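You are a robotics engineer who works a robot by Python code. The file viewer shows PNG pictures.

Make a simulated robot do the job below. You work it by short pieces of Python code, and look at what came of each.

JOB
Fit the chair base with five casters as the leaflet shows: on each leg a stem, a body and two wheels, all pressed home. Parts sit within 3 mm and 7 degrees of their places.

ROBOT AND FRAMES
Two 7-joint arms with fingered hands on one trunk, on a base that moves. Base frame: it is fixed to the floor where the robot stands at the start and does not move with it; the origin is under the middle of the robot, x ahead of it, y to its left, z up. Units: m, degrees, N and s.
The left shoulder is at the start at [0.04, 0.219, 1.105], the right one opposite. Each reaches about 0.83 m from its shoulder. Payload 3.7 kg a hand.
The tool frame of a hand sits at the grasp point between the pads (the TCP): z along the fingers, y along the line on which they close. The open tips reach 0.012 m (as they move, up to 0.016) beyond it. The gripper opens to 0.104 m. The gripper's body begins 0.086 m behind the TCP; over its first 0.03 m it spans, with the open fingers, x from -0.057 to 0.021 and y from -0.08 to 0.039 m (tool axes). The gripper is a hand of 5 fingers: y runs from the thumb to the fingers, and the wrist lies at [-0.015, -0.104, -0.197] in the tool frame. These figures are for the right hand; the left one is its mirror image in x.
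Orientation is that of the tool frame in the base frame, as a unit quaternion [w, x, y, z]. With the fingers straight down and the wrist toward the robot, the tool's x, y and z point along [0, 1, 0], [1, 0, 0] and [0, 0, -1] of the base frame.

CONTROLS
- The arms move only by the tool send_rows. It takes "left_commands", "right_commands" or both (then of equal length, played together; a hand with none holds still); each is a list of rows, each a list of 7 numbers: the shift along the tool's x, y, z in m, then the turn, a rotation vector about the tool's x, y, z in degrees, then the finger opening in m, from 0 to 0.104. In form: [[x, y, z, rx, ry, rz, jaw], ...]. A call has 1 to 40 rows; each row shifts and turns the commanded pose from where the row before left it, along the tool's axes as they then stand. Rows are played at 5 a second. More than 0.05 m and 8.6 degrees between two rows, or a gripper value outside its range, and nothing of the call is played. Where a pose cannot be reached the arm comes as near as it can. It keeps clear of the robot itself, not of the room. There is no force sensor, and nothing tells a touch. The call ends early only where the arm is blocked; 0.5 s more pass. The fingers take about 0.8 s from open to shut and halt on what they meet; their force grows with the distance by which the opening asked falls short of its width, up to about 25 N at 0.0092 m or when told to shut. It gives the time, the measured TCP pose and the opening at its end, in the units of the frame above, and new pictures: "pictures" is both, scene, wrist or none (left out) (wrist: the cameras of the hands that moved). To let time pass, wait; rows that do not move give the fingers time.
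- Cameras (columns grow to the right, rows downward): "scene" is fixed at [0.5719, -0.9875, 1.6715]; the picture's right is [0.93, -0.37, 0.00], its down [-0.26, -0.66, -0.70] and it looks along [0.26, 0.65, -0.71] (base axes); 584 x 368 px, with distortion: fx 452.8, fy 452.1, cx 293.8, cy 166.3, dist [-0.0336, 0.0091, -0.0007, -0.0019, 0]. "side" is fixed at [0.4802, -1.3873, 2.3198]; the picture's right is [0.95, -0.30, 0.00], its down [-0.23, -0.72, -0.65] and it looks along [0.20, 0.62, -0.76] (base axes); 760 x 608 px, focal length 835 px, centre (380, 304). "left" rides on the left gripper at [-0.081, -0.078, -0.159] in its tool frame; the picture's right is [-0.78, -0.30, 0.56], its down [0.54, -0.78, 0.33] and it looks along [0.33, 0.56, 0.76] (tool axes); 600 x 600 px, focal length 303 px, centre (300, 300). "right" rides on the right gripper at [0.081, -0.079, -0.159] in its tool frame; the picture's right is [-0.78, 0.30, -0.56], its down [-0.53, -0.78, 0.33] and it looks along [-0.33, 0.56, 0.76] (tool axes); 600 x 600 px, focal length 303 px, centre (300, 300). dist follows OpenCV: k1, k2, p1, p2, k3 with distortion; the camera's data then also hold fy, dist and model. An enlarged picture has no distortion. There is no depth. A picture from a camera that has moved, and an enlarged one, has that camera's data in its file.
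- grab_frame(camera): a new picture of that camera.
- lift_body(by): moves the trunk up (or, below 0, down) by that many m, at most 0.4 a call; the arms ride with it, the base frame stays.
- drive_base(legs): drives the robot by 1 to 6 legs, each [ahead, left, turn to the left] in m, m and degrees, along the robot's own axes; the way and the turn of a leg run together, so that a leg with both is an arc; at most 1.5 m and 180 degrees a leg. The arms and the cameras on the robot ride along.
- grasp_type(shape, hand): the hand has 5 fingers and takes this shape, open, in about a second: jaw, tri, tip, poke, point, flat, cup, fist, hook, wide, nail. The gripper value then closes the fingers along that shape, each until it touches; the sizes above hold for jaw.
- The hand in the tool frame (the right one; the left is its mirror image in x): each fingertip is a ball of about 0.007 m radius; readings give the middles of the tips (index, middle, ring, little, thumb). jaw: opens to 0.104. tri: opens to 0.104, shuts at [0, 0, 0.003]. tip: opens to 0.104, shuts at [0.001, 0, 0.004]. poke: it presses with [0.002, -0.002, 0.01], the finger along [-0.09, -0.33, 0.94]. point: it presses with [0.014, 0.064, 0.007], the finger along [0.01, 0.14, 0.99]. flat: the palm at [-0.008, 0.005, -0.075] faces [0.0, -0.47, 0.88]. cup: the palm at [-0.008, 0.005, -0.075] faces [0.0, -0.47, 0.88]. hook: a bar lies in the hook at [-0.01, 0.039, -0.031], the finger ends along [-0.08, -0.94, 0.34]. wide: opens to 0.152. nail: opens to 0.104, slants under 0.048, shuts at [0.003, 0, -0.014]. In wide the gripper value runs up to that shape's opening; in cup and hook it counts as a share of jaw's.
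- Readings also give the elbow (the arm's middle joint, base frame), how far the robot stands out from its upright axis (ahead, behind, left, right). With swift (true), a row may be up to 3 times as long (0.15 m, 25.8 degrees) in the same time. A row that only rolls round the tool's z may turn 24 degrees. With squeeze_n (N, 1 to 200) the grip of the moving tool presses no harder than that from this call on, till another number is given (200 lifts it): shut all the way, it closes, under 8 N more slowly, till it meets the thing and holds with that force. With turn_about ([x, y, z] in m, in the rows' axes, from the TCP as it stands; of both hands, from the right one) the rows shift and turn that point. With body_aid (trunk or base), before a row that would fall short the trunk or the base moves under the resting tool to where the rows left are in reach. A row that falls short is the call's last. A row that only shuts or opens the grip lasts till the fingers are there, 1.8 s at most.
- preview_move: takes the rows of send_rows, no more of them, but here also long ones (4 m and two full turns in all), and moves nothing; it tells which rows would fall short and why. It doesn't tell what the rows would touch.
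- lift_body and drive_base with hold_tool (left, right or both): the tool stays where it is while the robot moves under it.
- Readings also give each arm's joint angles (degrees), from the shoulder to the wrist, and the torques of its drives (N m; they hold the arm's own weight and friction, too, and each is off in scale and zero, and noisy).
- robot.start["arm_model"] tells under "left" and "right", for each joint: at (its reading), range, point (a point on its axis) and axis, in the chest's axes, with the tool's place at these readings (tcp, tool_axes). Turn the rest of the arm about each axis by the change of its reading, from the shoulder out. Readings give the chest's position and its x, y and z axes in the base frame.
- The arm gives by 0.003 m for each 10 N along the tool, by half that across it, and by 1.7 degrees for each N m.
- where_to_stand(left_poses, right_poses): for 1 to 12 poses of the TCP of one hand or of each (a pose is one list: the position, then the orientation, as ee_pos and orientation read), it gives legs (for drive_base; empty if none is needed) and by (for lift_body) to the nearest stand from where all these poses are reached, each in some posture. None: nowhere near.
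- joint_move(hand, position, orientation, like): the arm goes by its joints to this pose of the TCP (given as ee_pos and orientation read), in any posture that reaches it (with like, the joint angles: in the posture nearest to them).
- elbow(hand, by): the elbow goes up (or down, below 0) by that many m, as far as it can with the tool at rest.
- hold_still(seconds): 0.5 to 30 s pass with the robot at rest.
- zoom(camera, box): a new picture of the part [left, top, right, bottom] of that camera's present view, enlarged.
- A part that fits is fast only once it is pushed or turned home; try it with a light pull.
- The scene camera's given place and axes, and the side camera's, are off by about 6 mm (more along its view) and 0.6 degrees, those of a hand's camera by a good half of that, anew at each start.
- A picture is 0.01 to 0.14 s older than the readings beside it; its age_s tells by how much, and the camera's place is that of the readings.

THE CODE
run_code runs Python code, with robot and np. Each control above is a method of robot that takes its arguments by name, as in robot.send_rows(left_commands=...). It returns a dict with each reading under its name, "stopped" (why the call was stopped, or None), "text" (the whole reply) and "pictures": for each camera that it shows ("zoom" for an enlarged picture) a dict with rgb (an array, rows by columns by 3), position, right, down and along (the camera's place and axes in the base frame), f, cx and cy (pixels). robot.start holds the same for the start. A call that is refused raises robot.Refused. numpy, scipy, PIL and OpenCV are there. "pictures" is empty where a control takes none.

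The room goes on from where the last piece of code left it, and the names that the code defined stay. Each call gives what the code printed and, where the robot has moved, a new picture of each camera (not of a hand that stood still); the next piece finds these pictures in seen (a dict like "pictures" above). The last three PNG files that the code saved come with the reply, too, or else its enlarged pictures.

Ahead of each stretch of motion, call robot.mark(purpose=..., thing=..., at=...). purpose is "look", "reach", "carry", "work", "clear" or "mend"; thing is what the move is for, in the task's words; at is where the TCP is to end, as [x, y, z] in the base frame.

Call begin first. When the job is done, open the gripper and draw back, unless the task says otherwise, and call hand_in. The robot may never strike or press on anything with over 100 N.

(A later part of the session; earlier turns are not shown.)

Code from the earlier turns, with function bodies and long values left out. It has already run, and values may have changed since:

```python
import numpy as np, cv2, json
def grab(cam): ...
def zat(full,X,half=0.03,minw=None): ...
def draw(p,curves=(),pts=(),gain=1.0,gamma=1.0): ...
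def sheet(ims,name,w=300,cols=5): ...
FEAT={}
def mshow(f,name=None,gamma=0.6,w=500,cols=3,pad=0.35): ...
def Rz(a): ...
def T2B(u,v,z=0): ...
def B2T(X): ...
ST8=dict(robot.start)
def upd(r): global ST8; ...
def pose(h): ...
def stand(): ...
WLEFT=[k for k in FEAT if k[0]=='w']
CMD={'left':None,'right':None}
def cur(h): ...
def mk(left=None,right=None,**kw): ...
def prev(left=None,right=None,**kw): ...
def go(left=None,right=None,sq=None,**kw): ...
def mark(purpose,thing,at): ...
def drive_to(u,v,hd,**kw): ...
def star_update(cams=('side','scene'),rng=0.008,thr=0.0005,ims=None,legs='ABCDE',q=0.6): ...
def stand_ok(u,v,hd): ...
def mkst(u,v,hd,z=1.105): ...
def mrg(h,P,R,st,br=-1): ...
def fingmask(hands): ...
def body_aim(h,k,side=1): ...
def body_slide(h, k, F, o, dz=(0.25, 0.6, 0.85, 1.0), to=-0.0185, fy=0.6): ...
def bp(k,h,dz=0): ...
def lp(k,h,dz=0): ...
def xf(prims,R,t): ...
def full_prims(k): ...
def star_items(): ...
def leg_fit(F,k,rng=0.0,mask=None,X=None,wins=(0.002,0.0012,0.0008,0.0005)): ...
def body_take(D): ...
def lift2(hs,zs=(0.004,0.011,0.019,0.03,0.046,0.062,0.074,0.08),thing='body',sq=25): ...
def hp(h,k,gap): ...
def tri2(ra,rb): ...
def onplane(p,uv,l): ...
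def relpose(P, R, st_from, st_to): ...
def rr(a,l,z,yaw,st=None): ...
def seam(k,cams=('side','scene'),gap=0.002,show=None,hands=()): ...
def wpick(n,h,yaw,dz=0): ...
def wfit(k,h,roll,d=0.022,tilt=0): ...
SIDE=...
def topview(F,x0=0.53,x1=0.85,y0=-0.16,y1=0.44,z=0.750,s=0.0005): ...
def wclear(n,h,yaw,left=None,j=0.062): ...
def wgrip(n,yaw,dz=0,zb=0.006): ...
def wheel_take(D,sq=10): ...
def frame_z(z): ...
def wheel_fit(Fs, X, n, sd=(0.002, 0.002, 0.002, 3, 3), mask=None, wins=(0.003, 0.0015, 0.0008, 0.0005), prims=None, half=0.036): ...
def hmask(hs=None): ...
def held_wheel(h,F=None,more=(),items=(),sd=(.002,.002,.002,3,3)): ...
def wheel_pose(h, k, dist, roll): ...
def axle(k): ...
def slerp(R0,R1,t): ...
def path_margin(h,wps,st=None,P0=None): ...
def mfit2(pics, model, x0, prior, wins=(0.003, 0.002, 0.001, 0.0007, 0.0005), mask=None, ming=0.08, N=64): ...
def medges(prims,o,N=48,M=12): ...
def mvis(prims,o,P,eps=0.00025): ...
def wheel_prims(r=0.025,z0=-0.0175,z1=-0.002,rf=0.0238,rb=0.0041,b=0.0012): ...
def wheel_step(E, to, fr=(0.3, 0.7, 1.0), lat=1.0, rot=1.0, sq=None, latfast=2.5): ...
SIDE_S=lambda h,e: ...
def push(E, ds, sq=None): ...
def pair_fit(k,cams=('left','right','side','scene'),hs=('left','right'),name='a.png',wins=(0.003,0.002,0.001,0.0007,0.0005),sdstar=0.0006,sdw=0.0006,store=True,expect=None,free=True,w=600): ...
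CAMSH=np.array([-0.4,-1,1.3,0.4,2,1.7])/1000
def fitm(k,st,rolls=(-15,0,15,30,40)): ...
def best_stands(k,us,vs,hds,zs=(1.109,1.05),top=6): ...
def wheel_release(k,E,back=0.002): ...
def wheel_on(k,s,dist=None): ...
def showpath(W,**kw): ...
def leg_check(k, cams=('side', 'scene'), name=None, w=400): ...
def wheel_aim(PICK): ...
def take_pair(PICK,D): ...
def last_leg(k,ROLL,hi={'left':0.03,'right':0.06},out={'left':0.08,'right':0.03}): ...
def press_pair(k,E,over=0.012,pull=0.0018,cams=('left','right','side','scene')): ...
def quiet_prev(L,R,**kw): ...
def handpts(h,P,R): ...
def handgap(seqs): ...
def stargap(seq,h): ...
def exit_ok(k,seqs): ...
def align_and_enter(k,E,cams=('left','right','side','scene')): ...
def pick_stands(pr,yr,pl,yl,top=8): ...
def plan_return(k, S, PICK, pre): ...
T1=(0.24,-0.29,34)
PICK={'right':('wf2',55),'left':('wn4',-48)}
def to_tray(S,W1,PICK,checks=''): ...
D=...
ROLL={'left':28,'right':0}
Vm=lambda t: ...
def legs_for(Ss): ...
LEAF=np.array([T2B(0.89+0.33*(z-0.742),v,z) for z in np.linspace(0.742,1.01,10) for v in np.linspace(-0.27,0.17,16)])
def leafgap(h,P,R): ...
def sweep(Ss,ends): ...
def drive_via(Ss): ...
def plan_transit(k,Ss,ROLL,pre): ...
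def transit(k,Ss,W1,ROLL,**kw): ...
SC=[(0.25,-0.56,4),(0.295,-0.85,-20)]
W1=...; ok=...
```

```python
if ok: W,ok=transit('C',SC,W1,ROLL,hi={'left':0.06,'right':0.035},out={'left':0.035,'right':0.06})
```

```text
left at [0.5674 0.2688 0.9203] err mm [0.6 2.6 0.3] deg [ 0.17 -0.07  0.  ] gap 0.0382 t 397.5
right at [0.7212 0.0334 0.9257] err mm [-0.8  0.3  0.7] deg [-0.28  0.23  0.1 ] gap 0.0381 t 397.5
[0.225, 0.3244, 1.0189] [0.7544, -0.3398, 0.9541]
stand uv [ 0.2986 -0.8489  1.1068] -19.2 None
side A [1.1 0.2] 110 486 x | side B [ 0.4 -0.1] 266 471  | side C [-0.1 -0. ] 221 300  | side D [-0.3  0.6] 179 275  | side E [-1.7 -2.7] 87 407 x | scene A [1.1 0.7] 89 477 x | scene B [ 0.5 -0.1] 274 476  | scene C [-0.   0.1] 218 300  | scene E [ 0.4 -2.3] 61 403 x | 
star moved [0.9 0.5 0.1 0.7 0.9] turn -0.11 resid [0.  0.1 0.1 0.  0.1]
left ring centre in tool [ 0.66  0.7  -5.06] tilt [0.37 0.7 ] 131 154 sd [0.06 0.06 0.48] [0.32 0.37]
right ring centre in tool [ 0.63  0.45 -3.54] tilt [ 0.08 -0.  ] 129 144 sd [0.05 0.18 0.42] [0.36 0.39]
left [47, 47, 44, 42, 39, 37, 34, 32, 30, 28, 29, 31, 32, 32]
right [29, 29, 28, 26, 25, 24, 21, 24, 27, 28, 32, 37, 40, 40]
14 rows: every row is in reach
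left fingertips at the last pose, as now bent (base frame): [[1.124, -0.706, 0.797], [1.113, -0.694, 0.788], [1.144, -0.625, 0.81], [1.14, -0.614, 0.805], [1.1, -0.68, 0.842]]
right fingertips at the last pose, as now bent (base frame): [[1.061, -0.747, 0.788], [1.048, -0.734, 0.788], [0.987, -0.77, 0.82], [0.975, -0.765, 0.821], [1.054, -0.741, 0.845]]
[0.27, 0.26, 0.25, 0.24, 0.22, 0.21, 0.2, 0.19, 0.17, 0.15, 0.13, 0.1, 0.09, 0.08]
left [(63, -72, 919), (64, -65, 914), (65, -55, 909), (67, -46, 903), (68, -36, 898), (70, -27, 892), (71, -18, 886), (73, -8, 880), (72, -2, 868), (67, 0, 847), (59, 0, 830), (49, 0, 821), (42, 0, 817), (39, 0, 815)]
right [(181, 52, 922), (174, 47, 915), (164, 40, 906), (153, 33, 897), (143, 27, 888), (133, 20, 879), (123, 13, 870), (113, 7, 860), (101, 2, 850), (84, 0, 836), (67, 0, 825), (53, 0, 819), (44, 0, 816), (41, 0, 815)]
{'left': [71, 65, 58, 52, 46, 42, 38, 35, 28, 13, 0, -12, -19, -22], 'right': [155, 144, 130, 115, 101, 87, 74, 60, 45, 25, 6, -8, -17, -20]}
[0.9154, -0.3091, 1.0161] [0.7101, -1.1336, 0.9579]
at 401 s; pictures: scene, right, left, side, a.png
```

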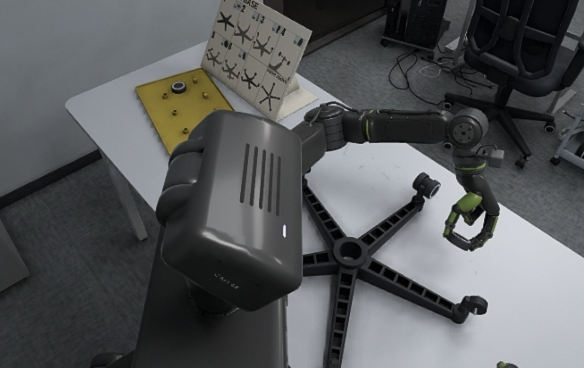

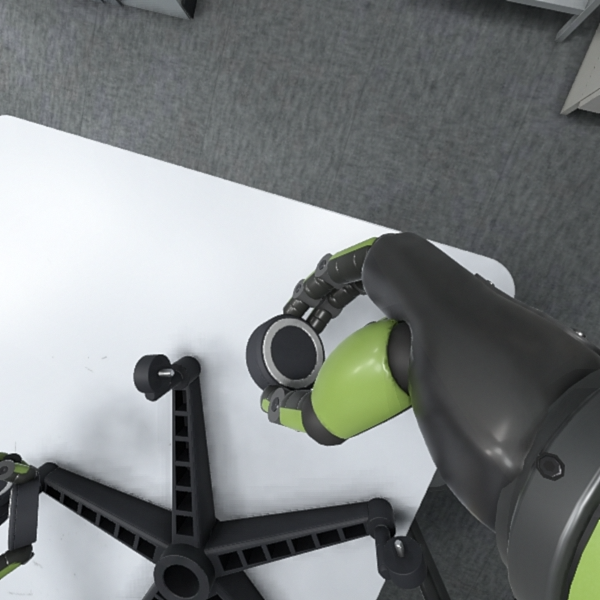

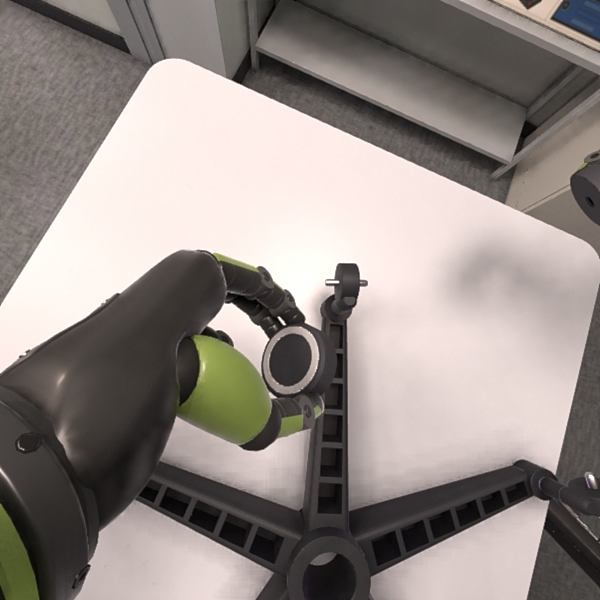

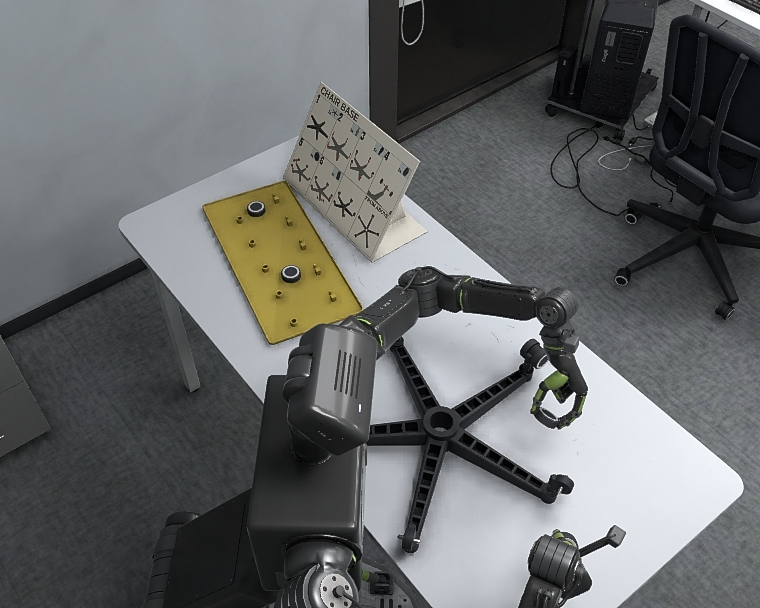

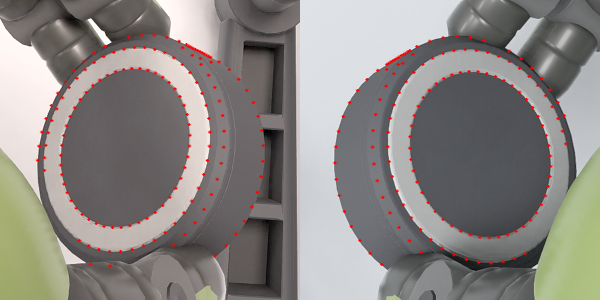

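```python
print(W, ok)
print(cur('left'),cur('right'))
```

```text
{'left': [(array([ 1.1374, -0.6648,  0.8759]), array([[-0.6031,  0.332 , -0.7253],
       [ 0.6449, -0.3322, -0.6883],
       [-0.4694, -0.8829, -0.0138]]), 0), (array([ 1.1294, -0.6724,  0.8189]), array([[-0.6031,  0.332 , -0.7253],
       [ 0.6449, -0.3322, -0.6883],
       [-0.4694, -0.8829, -0.0138]]), 0), (array([ 1.112 , -0.6889,  0.8159]), array([[-0.6031,  0.332 , -0.7253],
       [ 0.6449, -0.3322, -0.6883],
       [-0.4694, -0.8829, -0.0138]]), 0)], 'right': [(array([ 1.0088, -0.7856,  0.8504]), array([[ 0.6874,  0.    ,  0.7263],
       [-0.7263,  0.    ,  0.6874],
       [-0.    , -1.    ,  0.    ]]), 0), (array([ 1.035 , -0.7608,  0.8184]), array([[ 0.6874,  0.    ,  0.7263],
       [-0.7263,  0.    ,  0.6874],
       [-0.    , -1.    ,  0.    ]]), 0), (array([ 1.0524, -0.7443,  0.8154]), array([[ 0.6874,  0.    ,  0.7263],
       [-0.7263,  0.    ,  0.6874],
       [-0.    , -1.    ,  0.    ]]), 0)]} True
(array([ 1.077 , -0.6188,  0.9206]), array([[ 0.2082,  0.7737, -0.5984],
       [ 0.8517, -0.4443, -0.2781],
       [-0.481 , -0.4518, -0.7514]])) (array([ 0.9861, -0.8822,  0.9246]), array([[ 0.9299,  0.2669,  0.2529],
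       [-0.0211, -0.6478,  0.7615],
       [ 0.3671, -0.7135, -0.5968]]))
at 401 s; pictures: none, as the robot has not moved
```

```python
mark('carry','wheels',W['right'][-1][0]); go(W['left'],W['right'],dec=6)
print(ST8['left_elbow'],ST8['right_elbow'])
for h in ('left','right'): held_wheel(h)
CAMSH[:]=0
E,f=pair_fit('C',expect=0.044,wins=(0.004,0.003,0.002,0.001,0.0007,0.0005),w=450)
```

```text
left at [ 1.1117 -0.6888  0.8174] err mm [-0.3  0.1  1.5] deg [-0.11 -0.14 -0.04] gap 0.0384 t 404.5
right at [ 1.0512 -0.7431  0.8151] err mm [-1.2  1.2 -0.3] deg [-0.1  -0.22 -0.17] gap 0.0376 t 404.5
[0.9348, -0.4106, 0.9426] [0.6424, -0.9731, 0.8147]
left ring centre in tool [-0.03  0.62 -5.07] tilt [0.32 0.52] 129 155 sd [0.34 0.21 0.27] [0.35 0.33]
right ring centre in tool [ 0.23  0.53 -3.56] tilt [0.02 0.15] 121 142 sd [0.19 0.42 0.21] [0.45 0.34]
cams [-0.2 -0.   1.1  1.2  1.8  2.4] star [ 0.  -0.  -0.1] 0.1 [253, 239, 352, 315] [280, 270, 429, 420] [0.83, 0.83]
left ring at 44.7 mm bore off (radial,up) [-0.6  3.9] tilt [-0.6 -0. ] in tool [ 0.   0.7 -5. ] [0.3 0.2]
right ring at 43.3 mm bore off (radial,up) [-2.1  2.1] tilt [-0.1 -0.2] in tool [ 0.2  0.6 -3.4] [ 0.2 -0. ]
at 405 s; pictures: scene, right, left, side, a.png
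```

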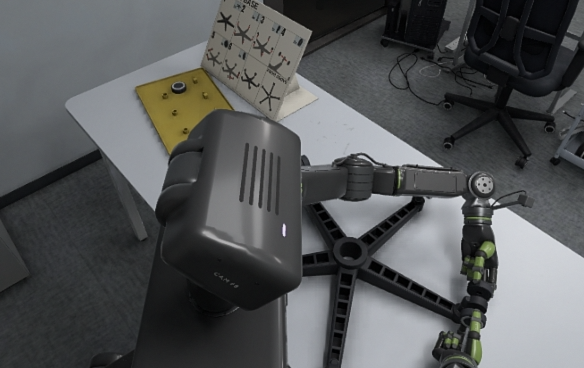

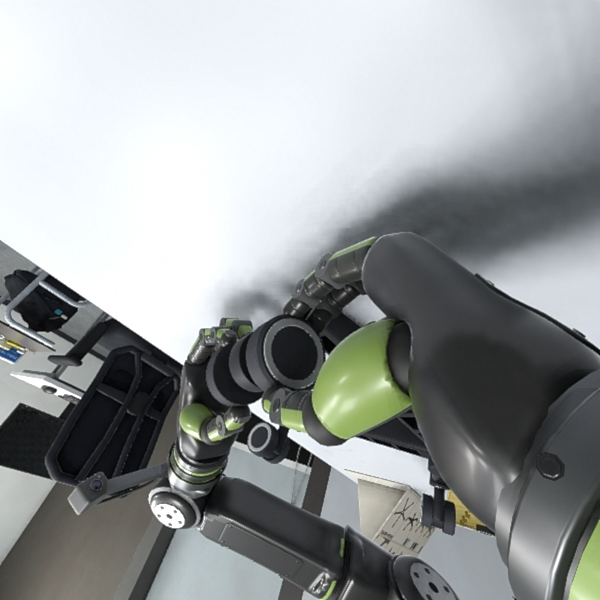

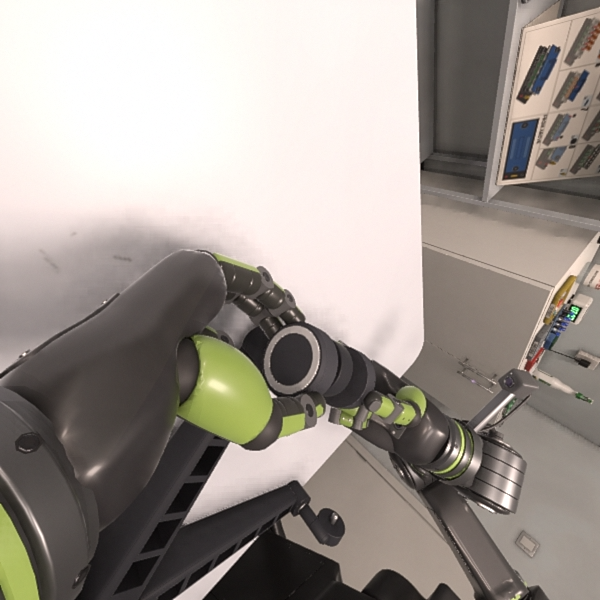

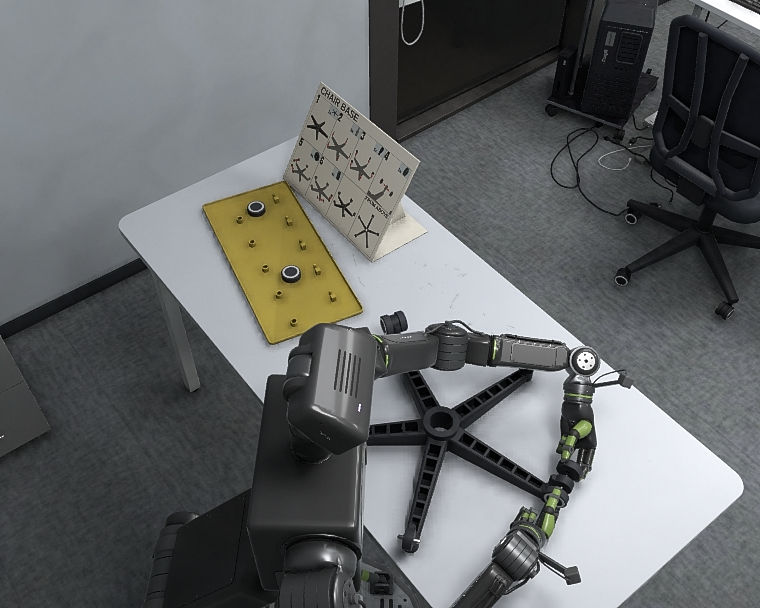

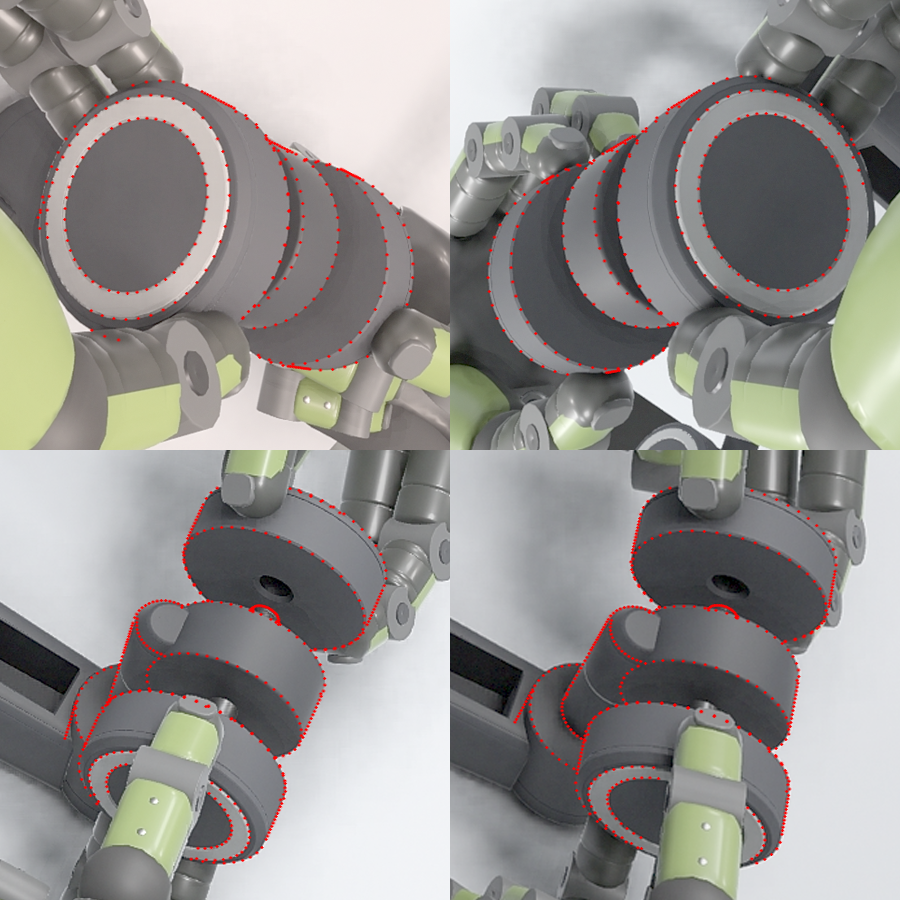

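```python
E=align_and_enter('C',E)
```

```text
left at [ 1.1097 -0.6917  0.814 ] err mm [0.2 0.4 2.2] deg [-0.24 -0.31  0.04] gap 0.0375 t 405.6
right at [ 1.0542 -0.7439  0.814 ] err mm [-1.4  0.2  0.6] deg [-0.06 -0.26  0.02] gap 0.0376 t 405.6
left push 0.1 N, side (radial,up) [-0.1 -0.9]
right push -2.6 N, side (radial,up) [-0.6  1.6]
cams [-0.5 -0.5  1.1  0.9  2.2  2.1] star [ 0.1 -0.  -0.1] 0.0 [245, 228, 339, 314] [275, 254, 423, 414] [0.82, 0.82]
left ring at 40.8 mm bore off (radial,up) [0.6 0.3] tilt [-0. -0.] in tool [ 0.1  0.7 -4.9] [0.3 0.2]
right ring at 41.3 mm bore off (radial,up) [0.2 0.3] tilt [-0.1 -0.2] in tool [ 0.2  0.5 -3.4] [ 0.3 -0. ]
left at [ 1.1021 -0.698   0.8141] err mm [0.3 0.9 2.5] deg [-0.27 -0.39  0.14] gap 0.0375 t 406.9
right at [ 1.0623 -0.7354  0.8135] err mm [-1.   1.1  0.3] deg [-0.07 -0.19  0.23] gap 0.0376 t 406.9
left push 0.6 N, side (radial,up) [0.2 0.3]
right push 1.7 N, side (radial,up) [ 0.2 -0.5]
cams [-0.5 -0.4  0.8  1.2  2.1  2.3] star [ 0.1 -0.1  0.1] 0.1 [227, 187, 287, 278] [242, 212, 373, 369] [0.82, 0.82]
left ring at 31.1 mm bore off (radial,up) [-0.1 -0.1] tilt [-0.   0.1] in tool [ 0.2  0.7 -4.9] [0.1 0.2]
right ring at 30.1 mm bore off (radial,up) [-0.3 -0.3] tilt [0.1 0. ] in tool [ 0.4  0.6 -3.4] [ 0.2 -0.1]
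at 407 s; pictures: scene, right, left, side, b.png, a.png
```

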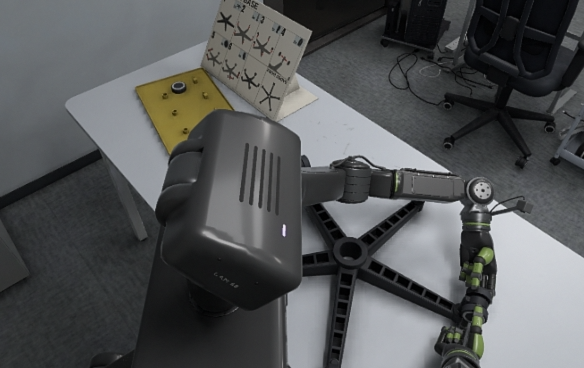

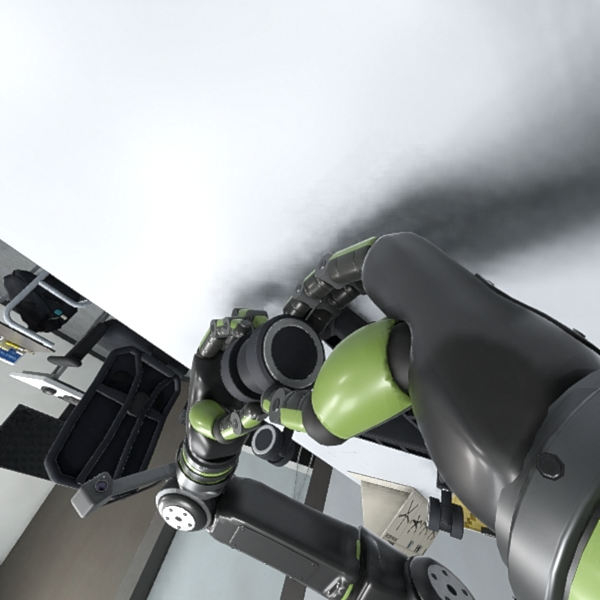

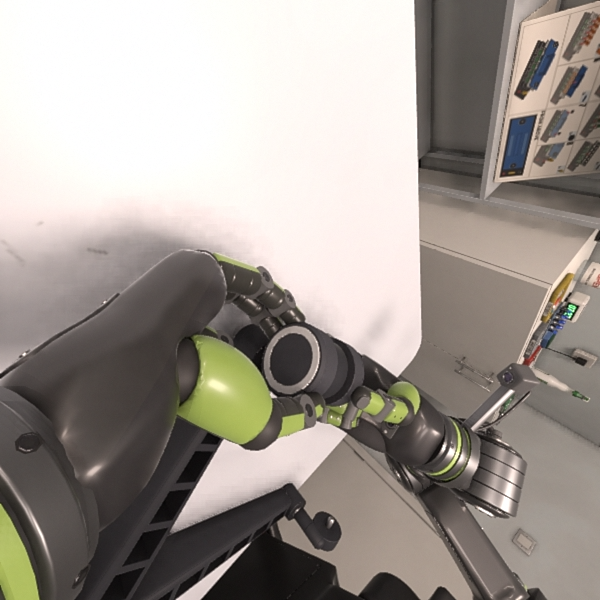

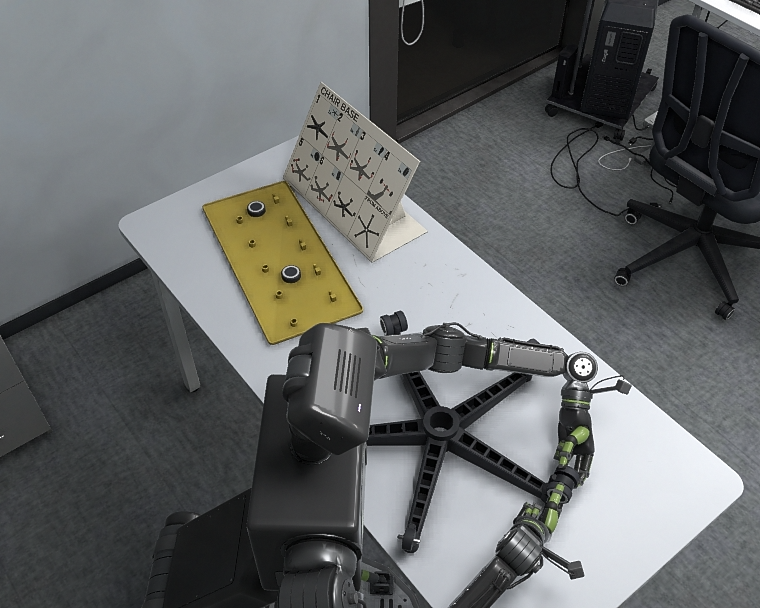

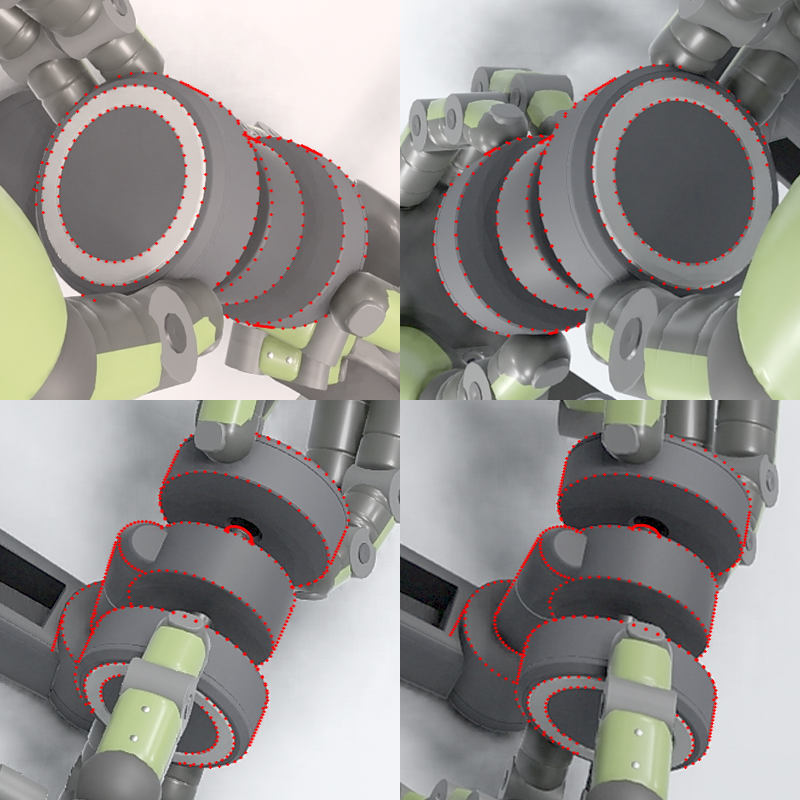

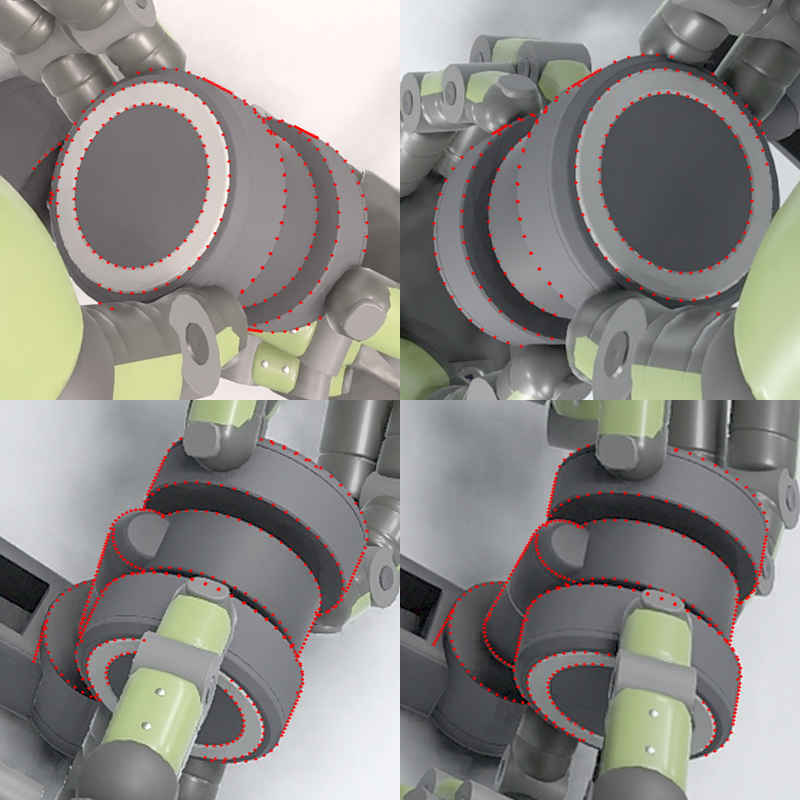

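```python
E1=press_pair('C',E,over=0.013,pull=0.0024)
```

```text
left at [ 1.0982 -0.7009  0.8116] err mm [ 9.1 10.1  0. ] deg [ 0.29 -0.37  0.83] gap 0.0382 t 408.4
right at [ 1.0674 -0.7311  0.8117] err mm [-7.9 -6.  -1.5] deg [-0.13  0.1  -0.42] gap 0.0376 t 408.4
left push 25.4 N, side (radial,up) [-1.4  0.5]
right push 24.7 N, side (radial,up) [ 1.7 -3.5]
cams [ 0.6 -0.5  1.7  1.1  1.8  3.1] star [ 0.7 -0.  -0. ] 1.6 [216, 178, 258, 262] [232, 200, 345, 339] [0.82, 0.82]
left ring at 26.7 mm bore off (radial,up) [ 0.  -0.2] tilt [ 0.4 -0.1] in tool [ 0.4  1.2 -6.3] [1.2 0.6]
right ring at 26.5 mm bore off (radial,up) [0.  0.1] tilt [ 0.3 -0.2] in tool [ 0.5 -0.5 -5. ] [2.5 0.1]
left at [ 1.0987 -0.7001  0.8129] err mm [-1.5  0.3  1.3] deg [-0.25  0.03 -0.  ] gap 0.037 t 409.6
right at [ 1.065  -0.7334  0.8126] err mm [ 0.8  2.3 -0.6] deg [-0.07 -0.19 -0.14] gap 0.0369 t 409.6
left push -2.2 N, side (radial,up) [-1.8 -2. ]
right push -2.5 N, side (radial,up) [-0.1  0.6]
cams [ 0.  -0.3  1.3  0.9  2.4  2.5] star [ 0.2 -0.   0.1] 0.4 [214, 191, 269, 262] [233, 212, 346, 340] [0.83, 0.83]
left ring at 26.5 mm bore off (radial,up) [ 0.1 -0. ] tilt [0.4 0.2] in tool [-0.   0.6 -4.8] [0.5 0.2]
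right ring at 26.6 mm bore off (radial,up) [-0.1  0.1] tilt [0.  0.1] in tool [ 0.8  0.  -3.3] [ 0.8 -0. ]
at 410 s; pictures: scene, right, left, side, b.png, a.png
```

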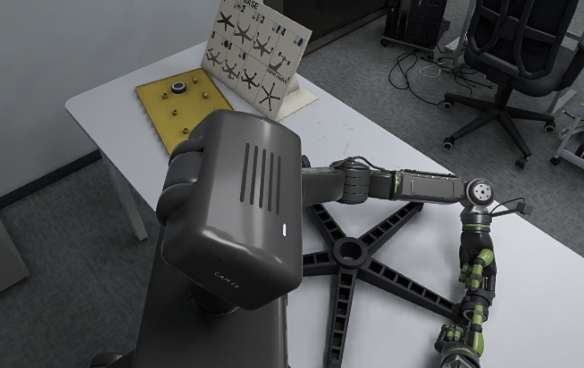

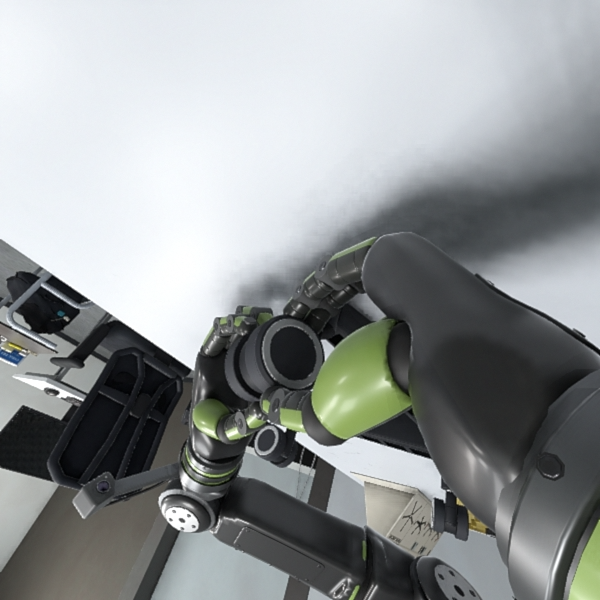

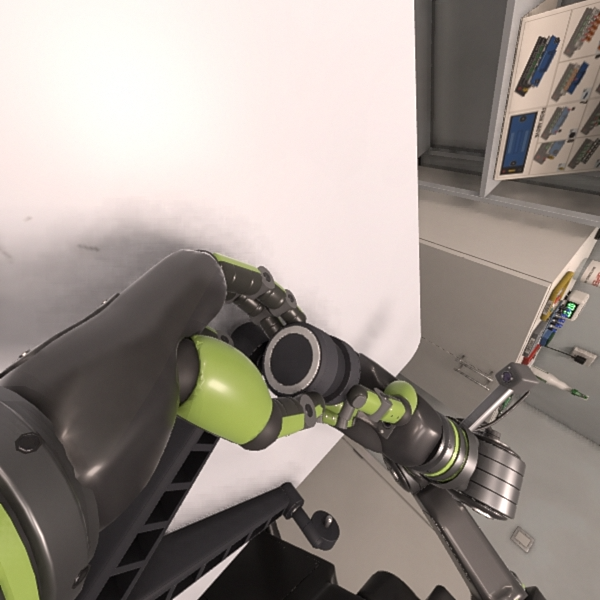

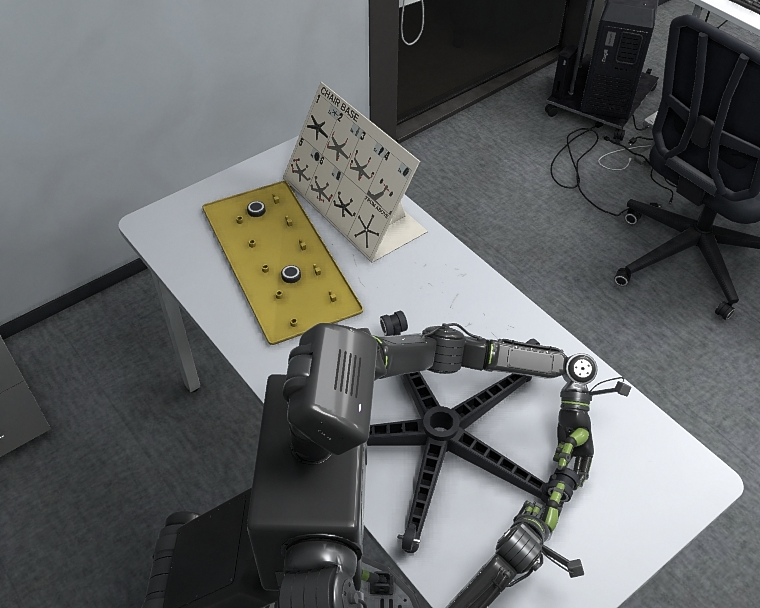

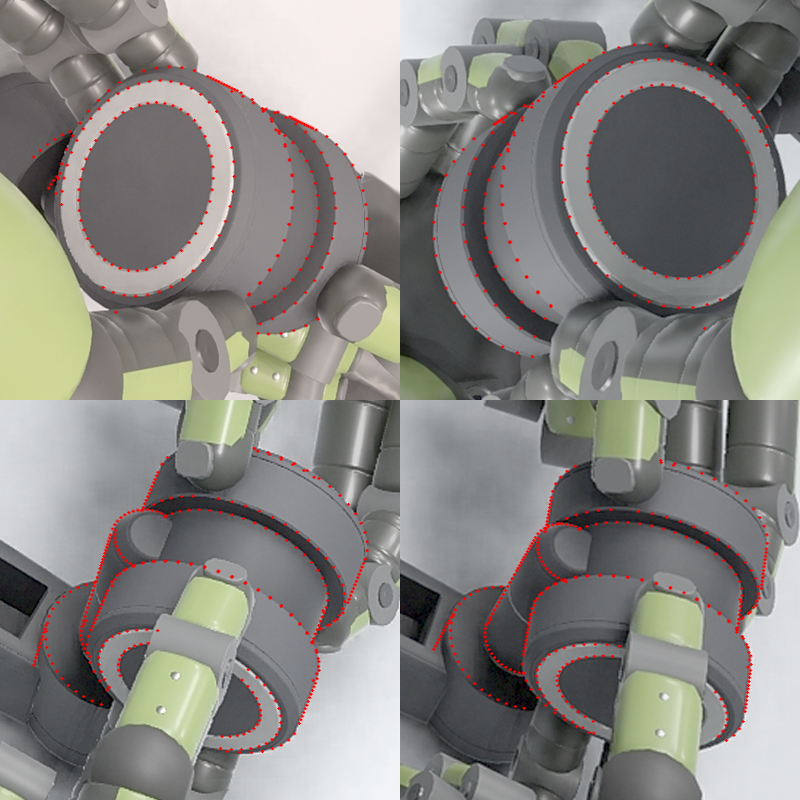

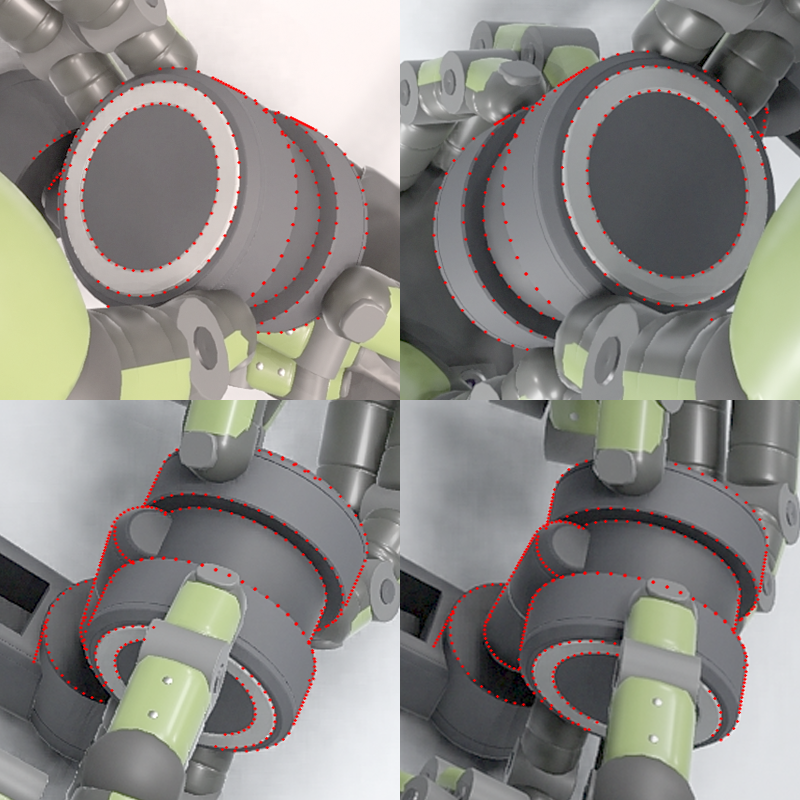

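```python
wheel_release('C',E1,back=0.0022)
print(stand(), WLEFT, SIDE)
sheet([draw(zat(grab('side'),axle('C')[0],0.1),gamma=0.6)],'a.png',400,1)
```

```text
left at [ 1.0986 -0.7002  0.8129] err mm [-0.   1.7  1.3] deg [-0.21 -0.05  0.12] gap 0.037 t 410.0
right at [ 1.0651 -0.7333  0.8125] err mm [-0.7  0.9 -0.7] deg [-0.25 -0.2  -0.06] gap 0.0369 t 410.0
left at [ 1.0984 -0.7001  0.8126] err mm [-0.2  1.8  1. ] deg [-0.1   0.16  0.03] gap 0.0573 t 411.3
right at [ 1.0647 -0.7335  0.8124] err mm [-1.1  0.7 -0.8] deg [-0.15 -0.15 -0.17] gap 0.0559 t 411.3
(0.5704, -0.695, np.float64(-19.15971445853125), 1.1073) ['wf1', 'wf4'] {'E': {'left': -1, 'right': 1}, 'D': {'left': -1, 'right': 1}, 'A': {'left': 1, 'right': -1}, 'B': {'left': 1, 'right': -1}, 'C': {'left': 1, 'right': -1}}
at 411 s; pictures: scene, right, left, side, a.png
```

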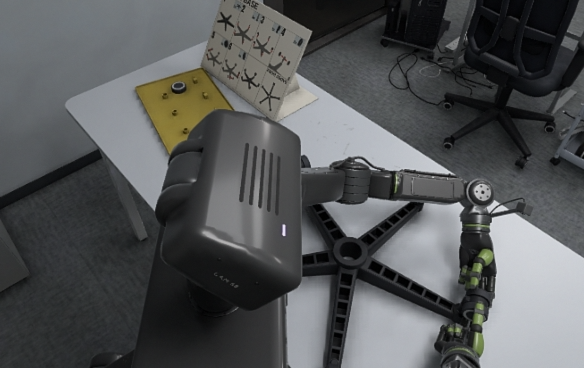

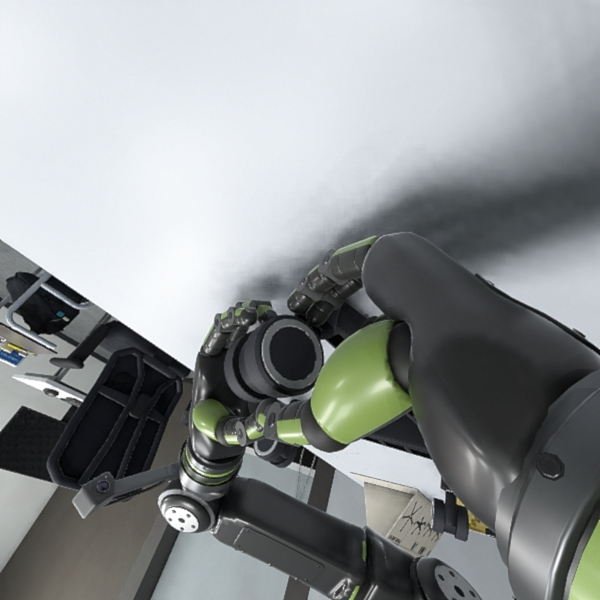

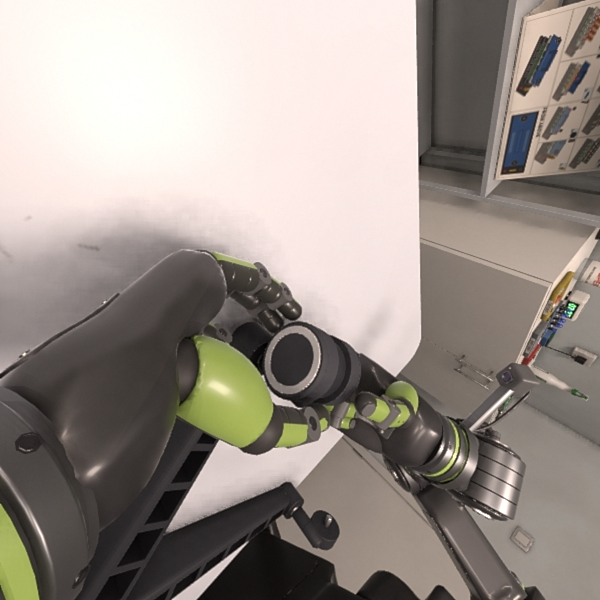

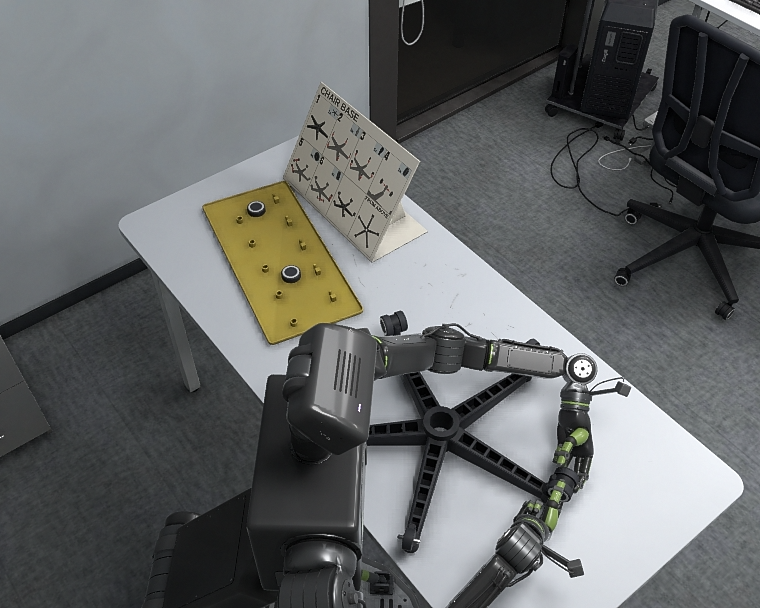

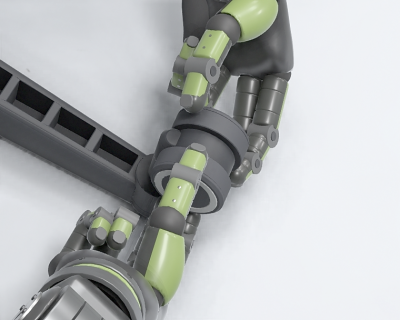

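```python
def plan_return(k,Ss,PICK,pre):
    Ss=Ss if isinstance(Ss,list) else [Ss]; S=Ss[-1]
    C,a=axle(k); S2=mkst(*S,1.107); S1=stand(); W1={}; Wall={}
    for h,(n,y) in PICK.items():
        s=SIDE[k][h]; P0,R0=cur(h); Rm=rr(0,0,0,pre[h][0][3])[1]
        W1[h]=[(P0+s*a*0.047,R0,0.058),(P0+s*a*0.062+[0,0,0.055],slerp(R0,Rm,0.06),0.06)]+[(rr(x,l,z,0)[0],slerp(R0,rr(0,0,0,yy)[1],t),0.06) for x,l,z,yy,t in pre[h]]
        P1,R1=wgrip(n,y,0.026,0.0037); Wall[h]=W1[h]+[relpose(P,R1,S2,S1)+(0.06,) for P in(P1+[0,0,0.04],P1)]
        print(h,'pick at',(Rz(-S2[2])@(P1-[S2[0],S2[1],0])).round(3),y-S2[2],'clear',round(wclear(n,h,y,None,0.057)*1000),path_margin(h,Wall[h]))
    r=prev(W1['left'],W1['right']); seqs=showpath(W1); print('hands',handgap(seqs)); print({h:stargap(seqs[h],h) for h in seqs}); ok=exit_ok(k,seqs)
    print(quiet_prev(Wall['left'],Wall['right'],v=0.048,w=8.3)); sweep(Ss,{h:W1[h][-1] for h in W1})
    return W1,ok and 'every row' in r['text']
PICK={'right':('wf1',40),'left':('wf4',50)}
for n in WLEFT: print(n,FEAT[n],B2T(FEAT[n]))
Ss=[(0.25,-0.62,10),(0.26,-0.44,50)]
pre={'left':[(0.50,0.27,0.92,0,0.5),(0.50,0.25,0.92,0,1.0)],'right':[(0.42,-0.02,0.92,0,0.5),(0.42,-0.05,0.92,-10,1.0)]}
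W1,ok=plan_return('C',Ss,PICK,pre); print(ok)
```

```text
wf1 [0.7078 0.0661 0.7631] [ 0.6877 -0.18    0.7631]
wf4 [0.6743 0.3329 0.763 ] [0.7475 0.0822 0.763 ]
right pick at [0.5   0.011 0.785] -10 clear 23 [40, 32, 23, 26, 25, 23, 23, 24, 23, 22, 30, 35, 35, 34]
left pick at [0.683 0.208 0.785] 0 clear 12 [30, 28, 31, 38, 43, 46, 47, 38, 32, 42, 55, 54, 47, 45]
22 rows: every row is in reach
left fingertips at the last pose, as now bent (base frame): [[1.156, -0.641, 0.916], [1.16, -0.626, 0.917], [1.126, -0.596, 0.978], [1.129, -0.585, 0.984], [1.09, -0.609, 0.918]]
right fingertips at the last pose, as now bent (base frame): [[0.985, -0.888, 0.916], [0.976, -0.903, 0.916], [0.931, -0.897, 0.978], [0.925, -0.907, 0.983], [0.917, -0.861, 0.917]]
[0.06, 0.11, 0.15, 0.17, 0.19, 0.2, 0.22, 0.24, 0.25, 0.27, 0.29, 0.3, 0.3, 0.3, 0.3, 0.31, 0.31, 0.31, 0.31, 0.31, 0.31, 0.31]
hands [0, 45, 85, 107, 124, 141, 157, 173, 190, 207, 223, 235, 240, 242, 215, 185, 157, 131, 108, 92, 83, 81]
{'left': [-40, -19, 1, 18, 32, 41, 49, 57, 66, 75, 83, 89, 90, 88, 87, 85, 84, 82, 80, 79, 78, 78], 'right': [-34, -8, 16, 37, 51, 64, 77, 90, 104, 117, 130, 140, 145, 148, 151, 154, 157, 160, 163, 166, 167, 168]}
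left out [ 0.  7. 28. 48. 58. 64. 68.] aside [ 0.  0.  4. 18. 41. 57. 67.] at 15 mm: 1.7
right out [-0. 10. 35. 55. 67. 78. 90.] aside [ 0.  1.  7. 32. 55. 64. 70.] at 15 mm: 2.0
(True, 24, 'every row is in reach')
drive: star {'right': 56, 'left': 43} leaflet {'right': 218, 'left': 129} max u 0.3 bad []
True
at 411 s; pictures: scene, side
```

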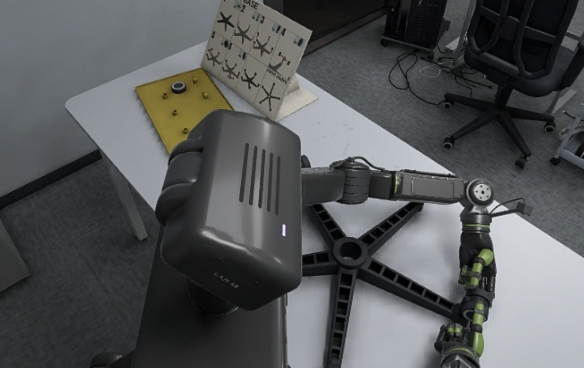

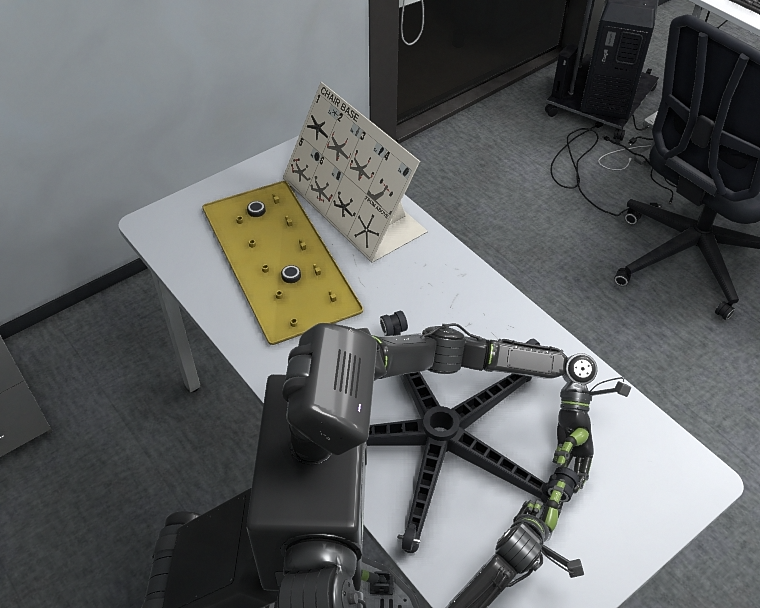

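```python
def to_tray(Ss,W1,PICK,checks=''):
    mark('clear','wheels',W1['right'][-1][0]); go(W1['left'],W1['right']); print(ST8['left_elbow'],ST8['right_elbow'])
    if min(ST8['left_elbow'][2],ST8['right_elbow'][2])<0.93: print('elbow low'); return None
    ims=[]
    for k in checks: ims+=leg_check(k)[0]
    mark('reach','wheels',wgrip(*PICK['right'])[0]); drive_via(Ss); W={}
    for h,(n,y) in PICK.items():
        P,R=wgrip(n,y,0.026,0.0037); W[h]=[(P+[0,0,0.04],slerp(cur(h)[1],R,0.85),0.06),(P,R,0.06)]
    r=prev(W['left'],W['right'],dec=5); hg=handgap(mk(W['left'],W['right'],dec=5)[0]); print('hands',hg)
    if 'every row' not in r['text'] or min(hg)<15: sheet(ims,'a.png',330,6); return None
    go(W['left'],W['right'],dec=5); D=wheel_aim(PICK)
    for h in PICK:
        P,R=pose(h); ims.append(draw(zat(grab(h),P+R@[0,0,0.02],0.055),gamma=0.6))
    for k in checks: ims+=leg_check(k)[0]
    sheet(ims,'a.png',330,3); return D
D=to_tray(Ss,W1,PICK,checks='C'); print(D)
```

```text
left at [ 1.124  -0.6207  0.9214] err mm [-0.8  2.2  1.4] deg [-0.19 -0.13  0.2 ] gap 0.0596 t 416.2
right at [ 0.9494 -0.8777  0.9196] err mm [-1.3  2.4 -0.4] deg [-0.3  -0.17  0.18] gap 0.0585 t 416.2
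[0.9226, -0.3119, 1.0363] [0.7749, -1.1244, 1.1085]
C leg shift [ 0.2 -0. ] yaw off radial 4.9 body lift 0.1 wheel rings [26.6 26.6] [342, 252] [404, 410]
stand uv [ 0.2572 -0.4435  1.1076] 50.7 None
10 rows: every row is in reach
left fingertips at the last pose, as now bent (base frame): [[0.703, 0.357, 0.782], [0.691, 0.367, 0.782], [0.649, 0.344, 0.842], [0.64, 0.351, 0.848], [0.649, 0.305, 0.783]]
right fingertips at the last pose, as now bent (base frame): [[0.73, 0.096, 0.781], [0.741, 0.083, 0.781], [0.718, 0.042, 0.841], [0.724, 0.033, 0.847], [0.678, 0.041, 0.782]]
hands [79, 74, 71, 74, 83, 96, 103, 103, 101, 101]
left at [0.6717 0.3338 0.7856] err mm [-2.6  0.9  0.4] deg [-0.19 -0.18  0.01] gap 0.0597 t 422.5
right at [0.7094 0.0664 0.7848] err mm [ 1.6  0.3 -0.5] deg [-0.25 -0.26 -0.05] gap 0.0585 t 422.5
right wf1(0.4,0.0)
left wf4(0.0,0.5)
right wf1 move [ -0.3   1.  -25.4]
left wf4 move [  2.7  -0.8 -26.4]
C leg shift [ 0.  -0.1] yaw off radial 4.9 body lift 0.2 wheel rings [26.5 26.7] [347, 350] [404, 410]
{'right': array([-0.0003,  0.001 , -0.0254]), 'left': array([ 0.0027, -0.0008, -0.0264])}
at 422 s; pictures: scene, right, left, side, a.png
```

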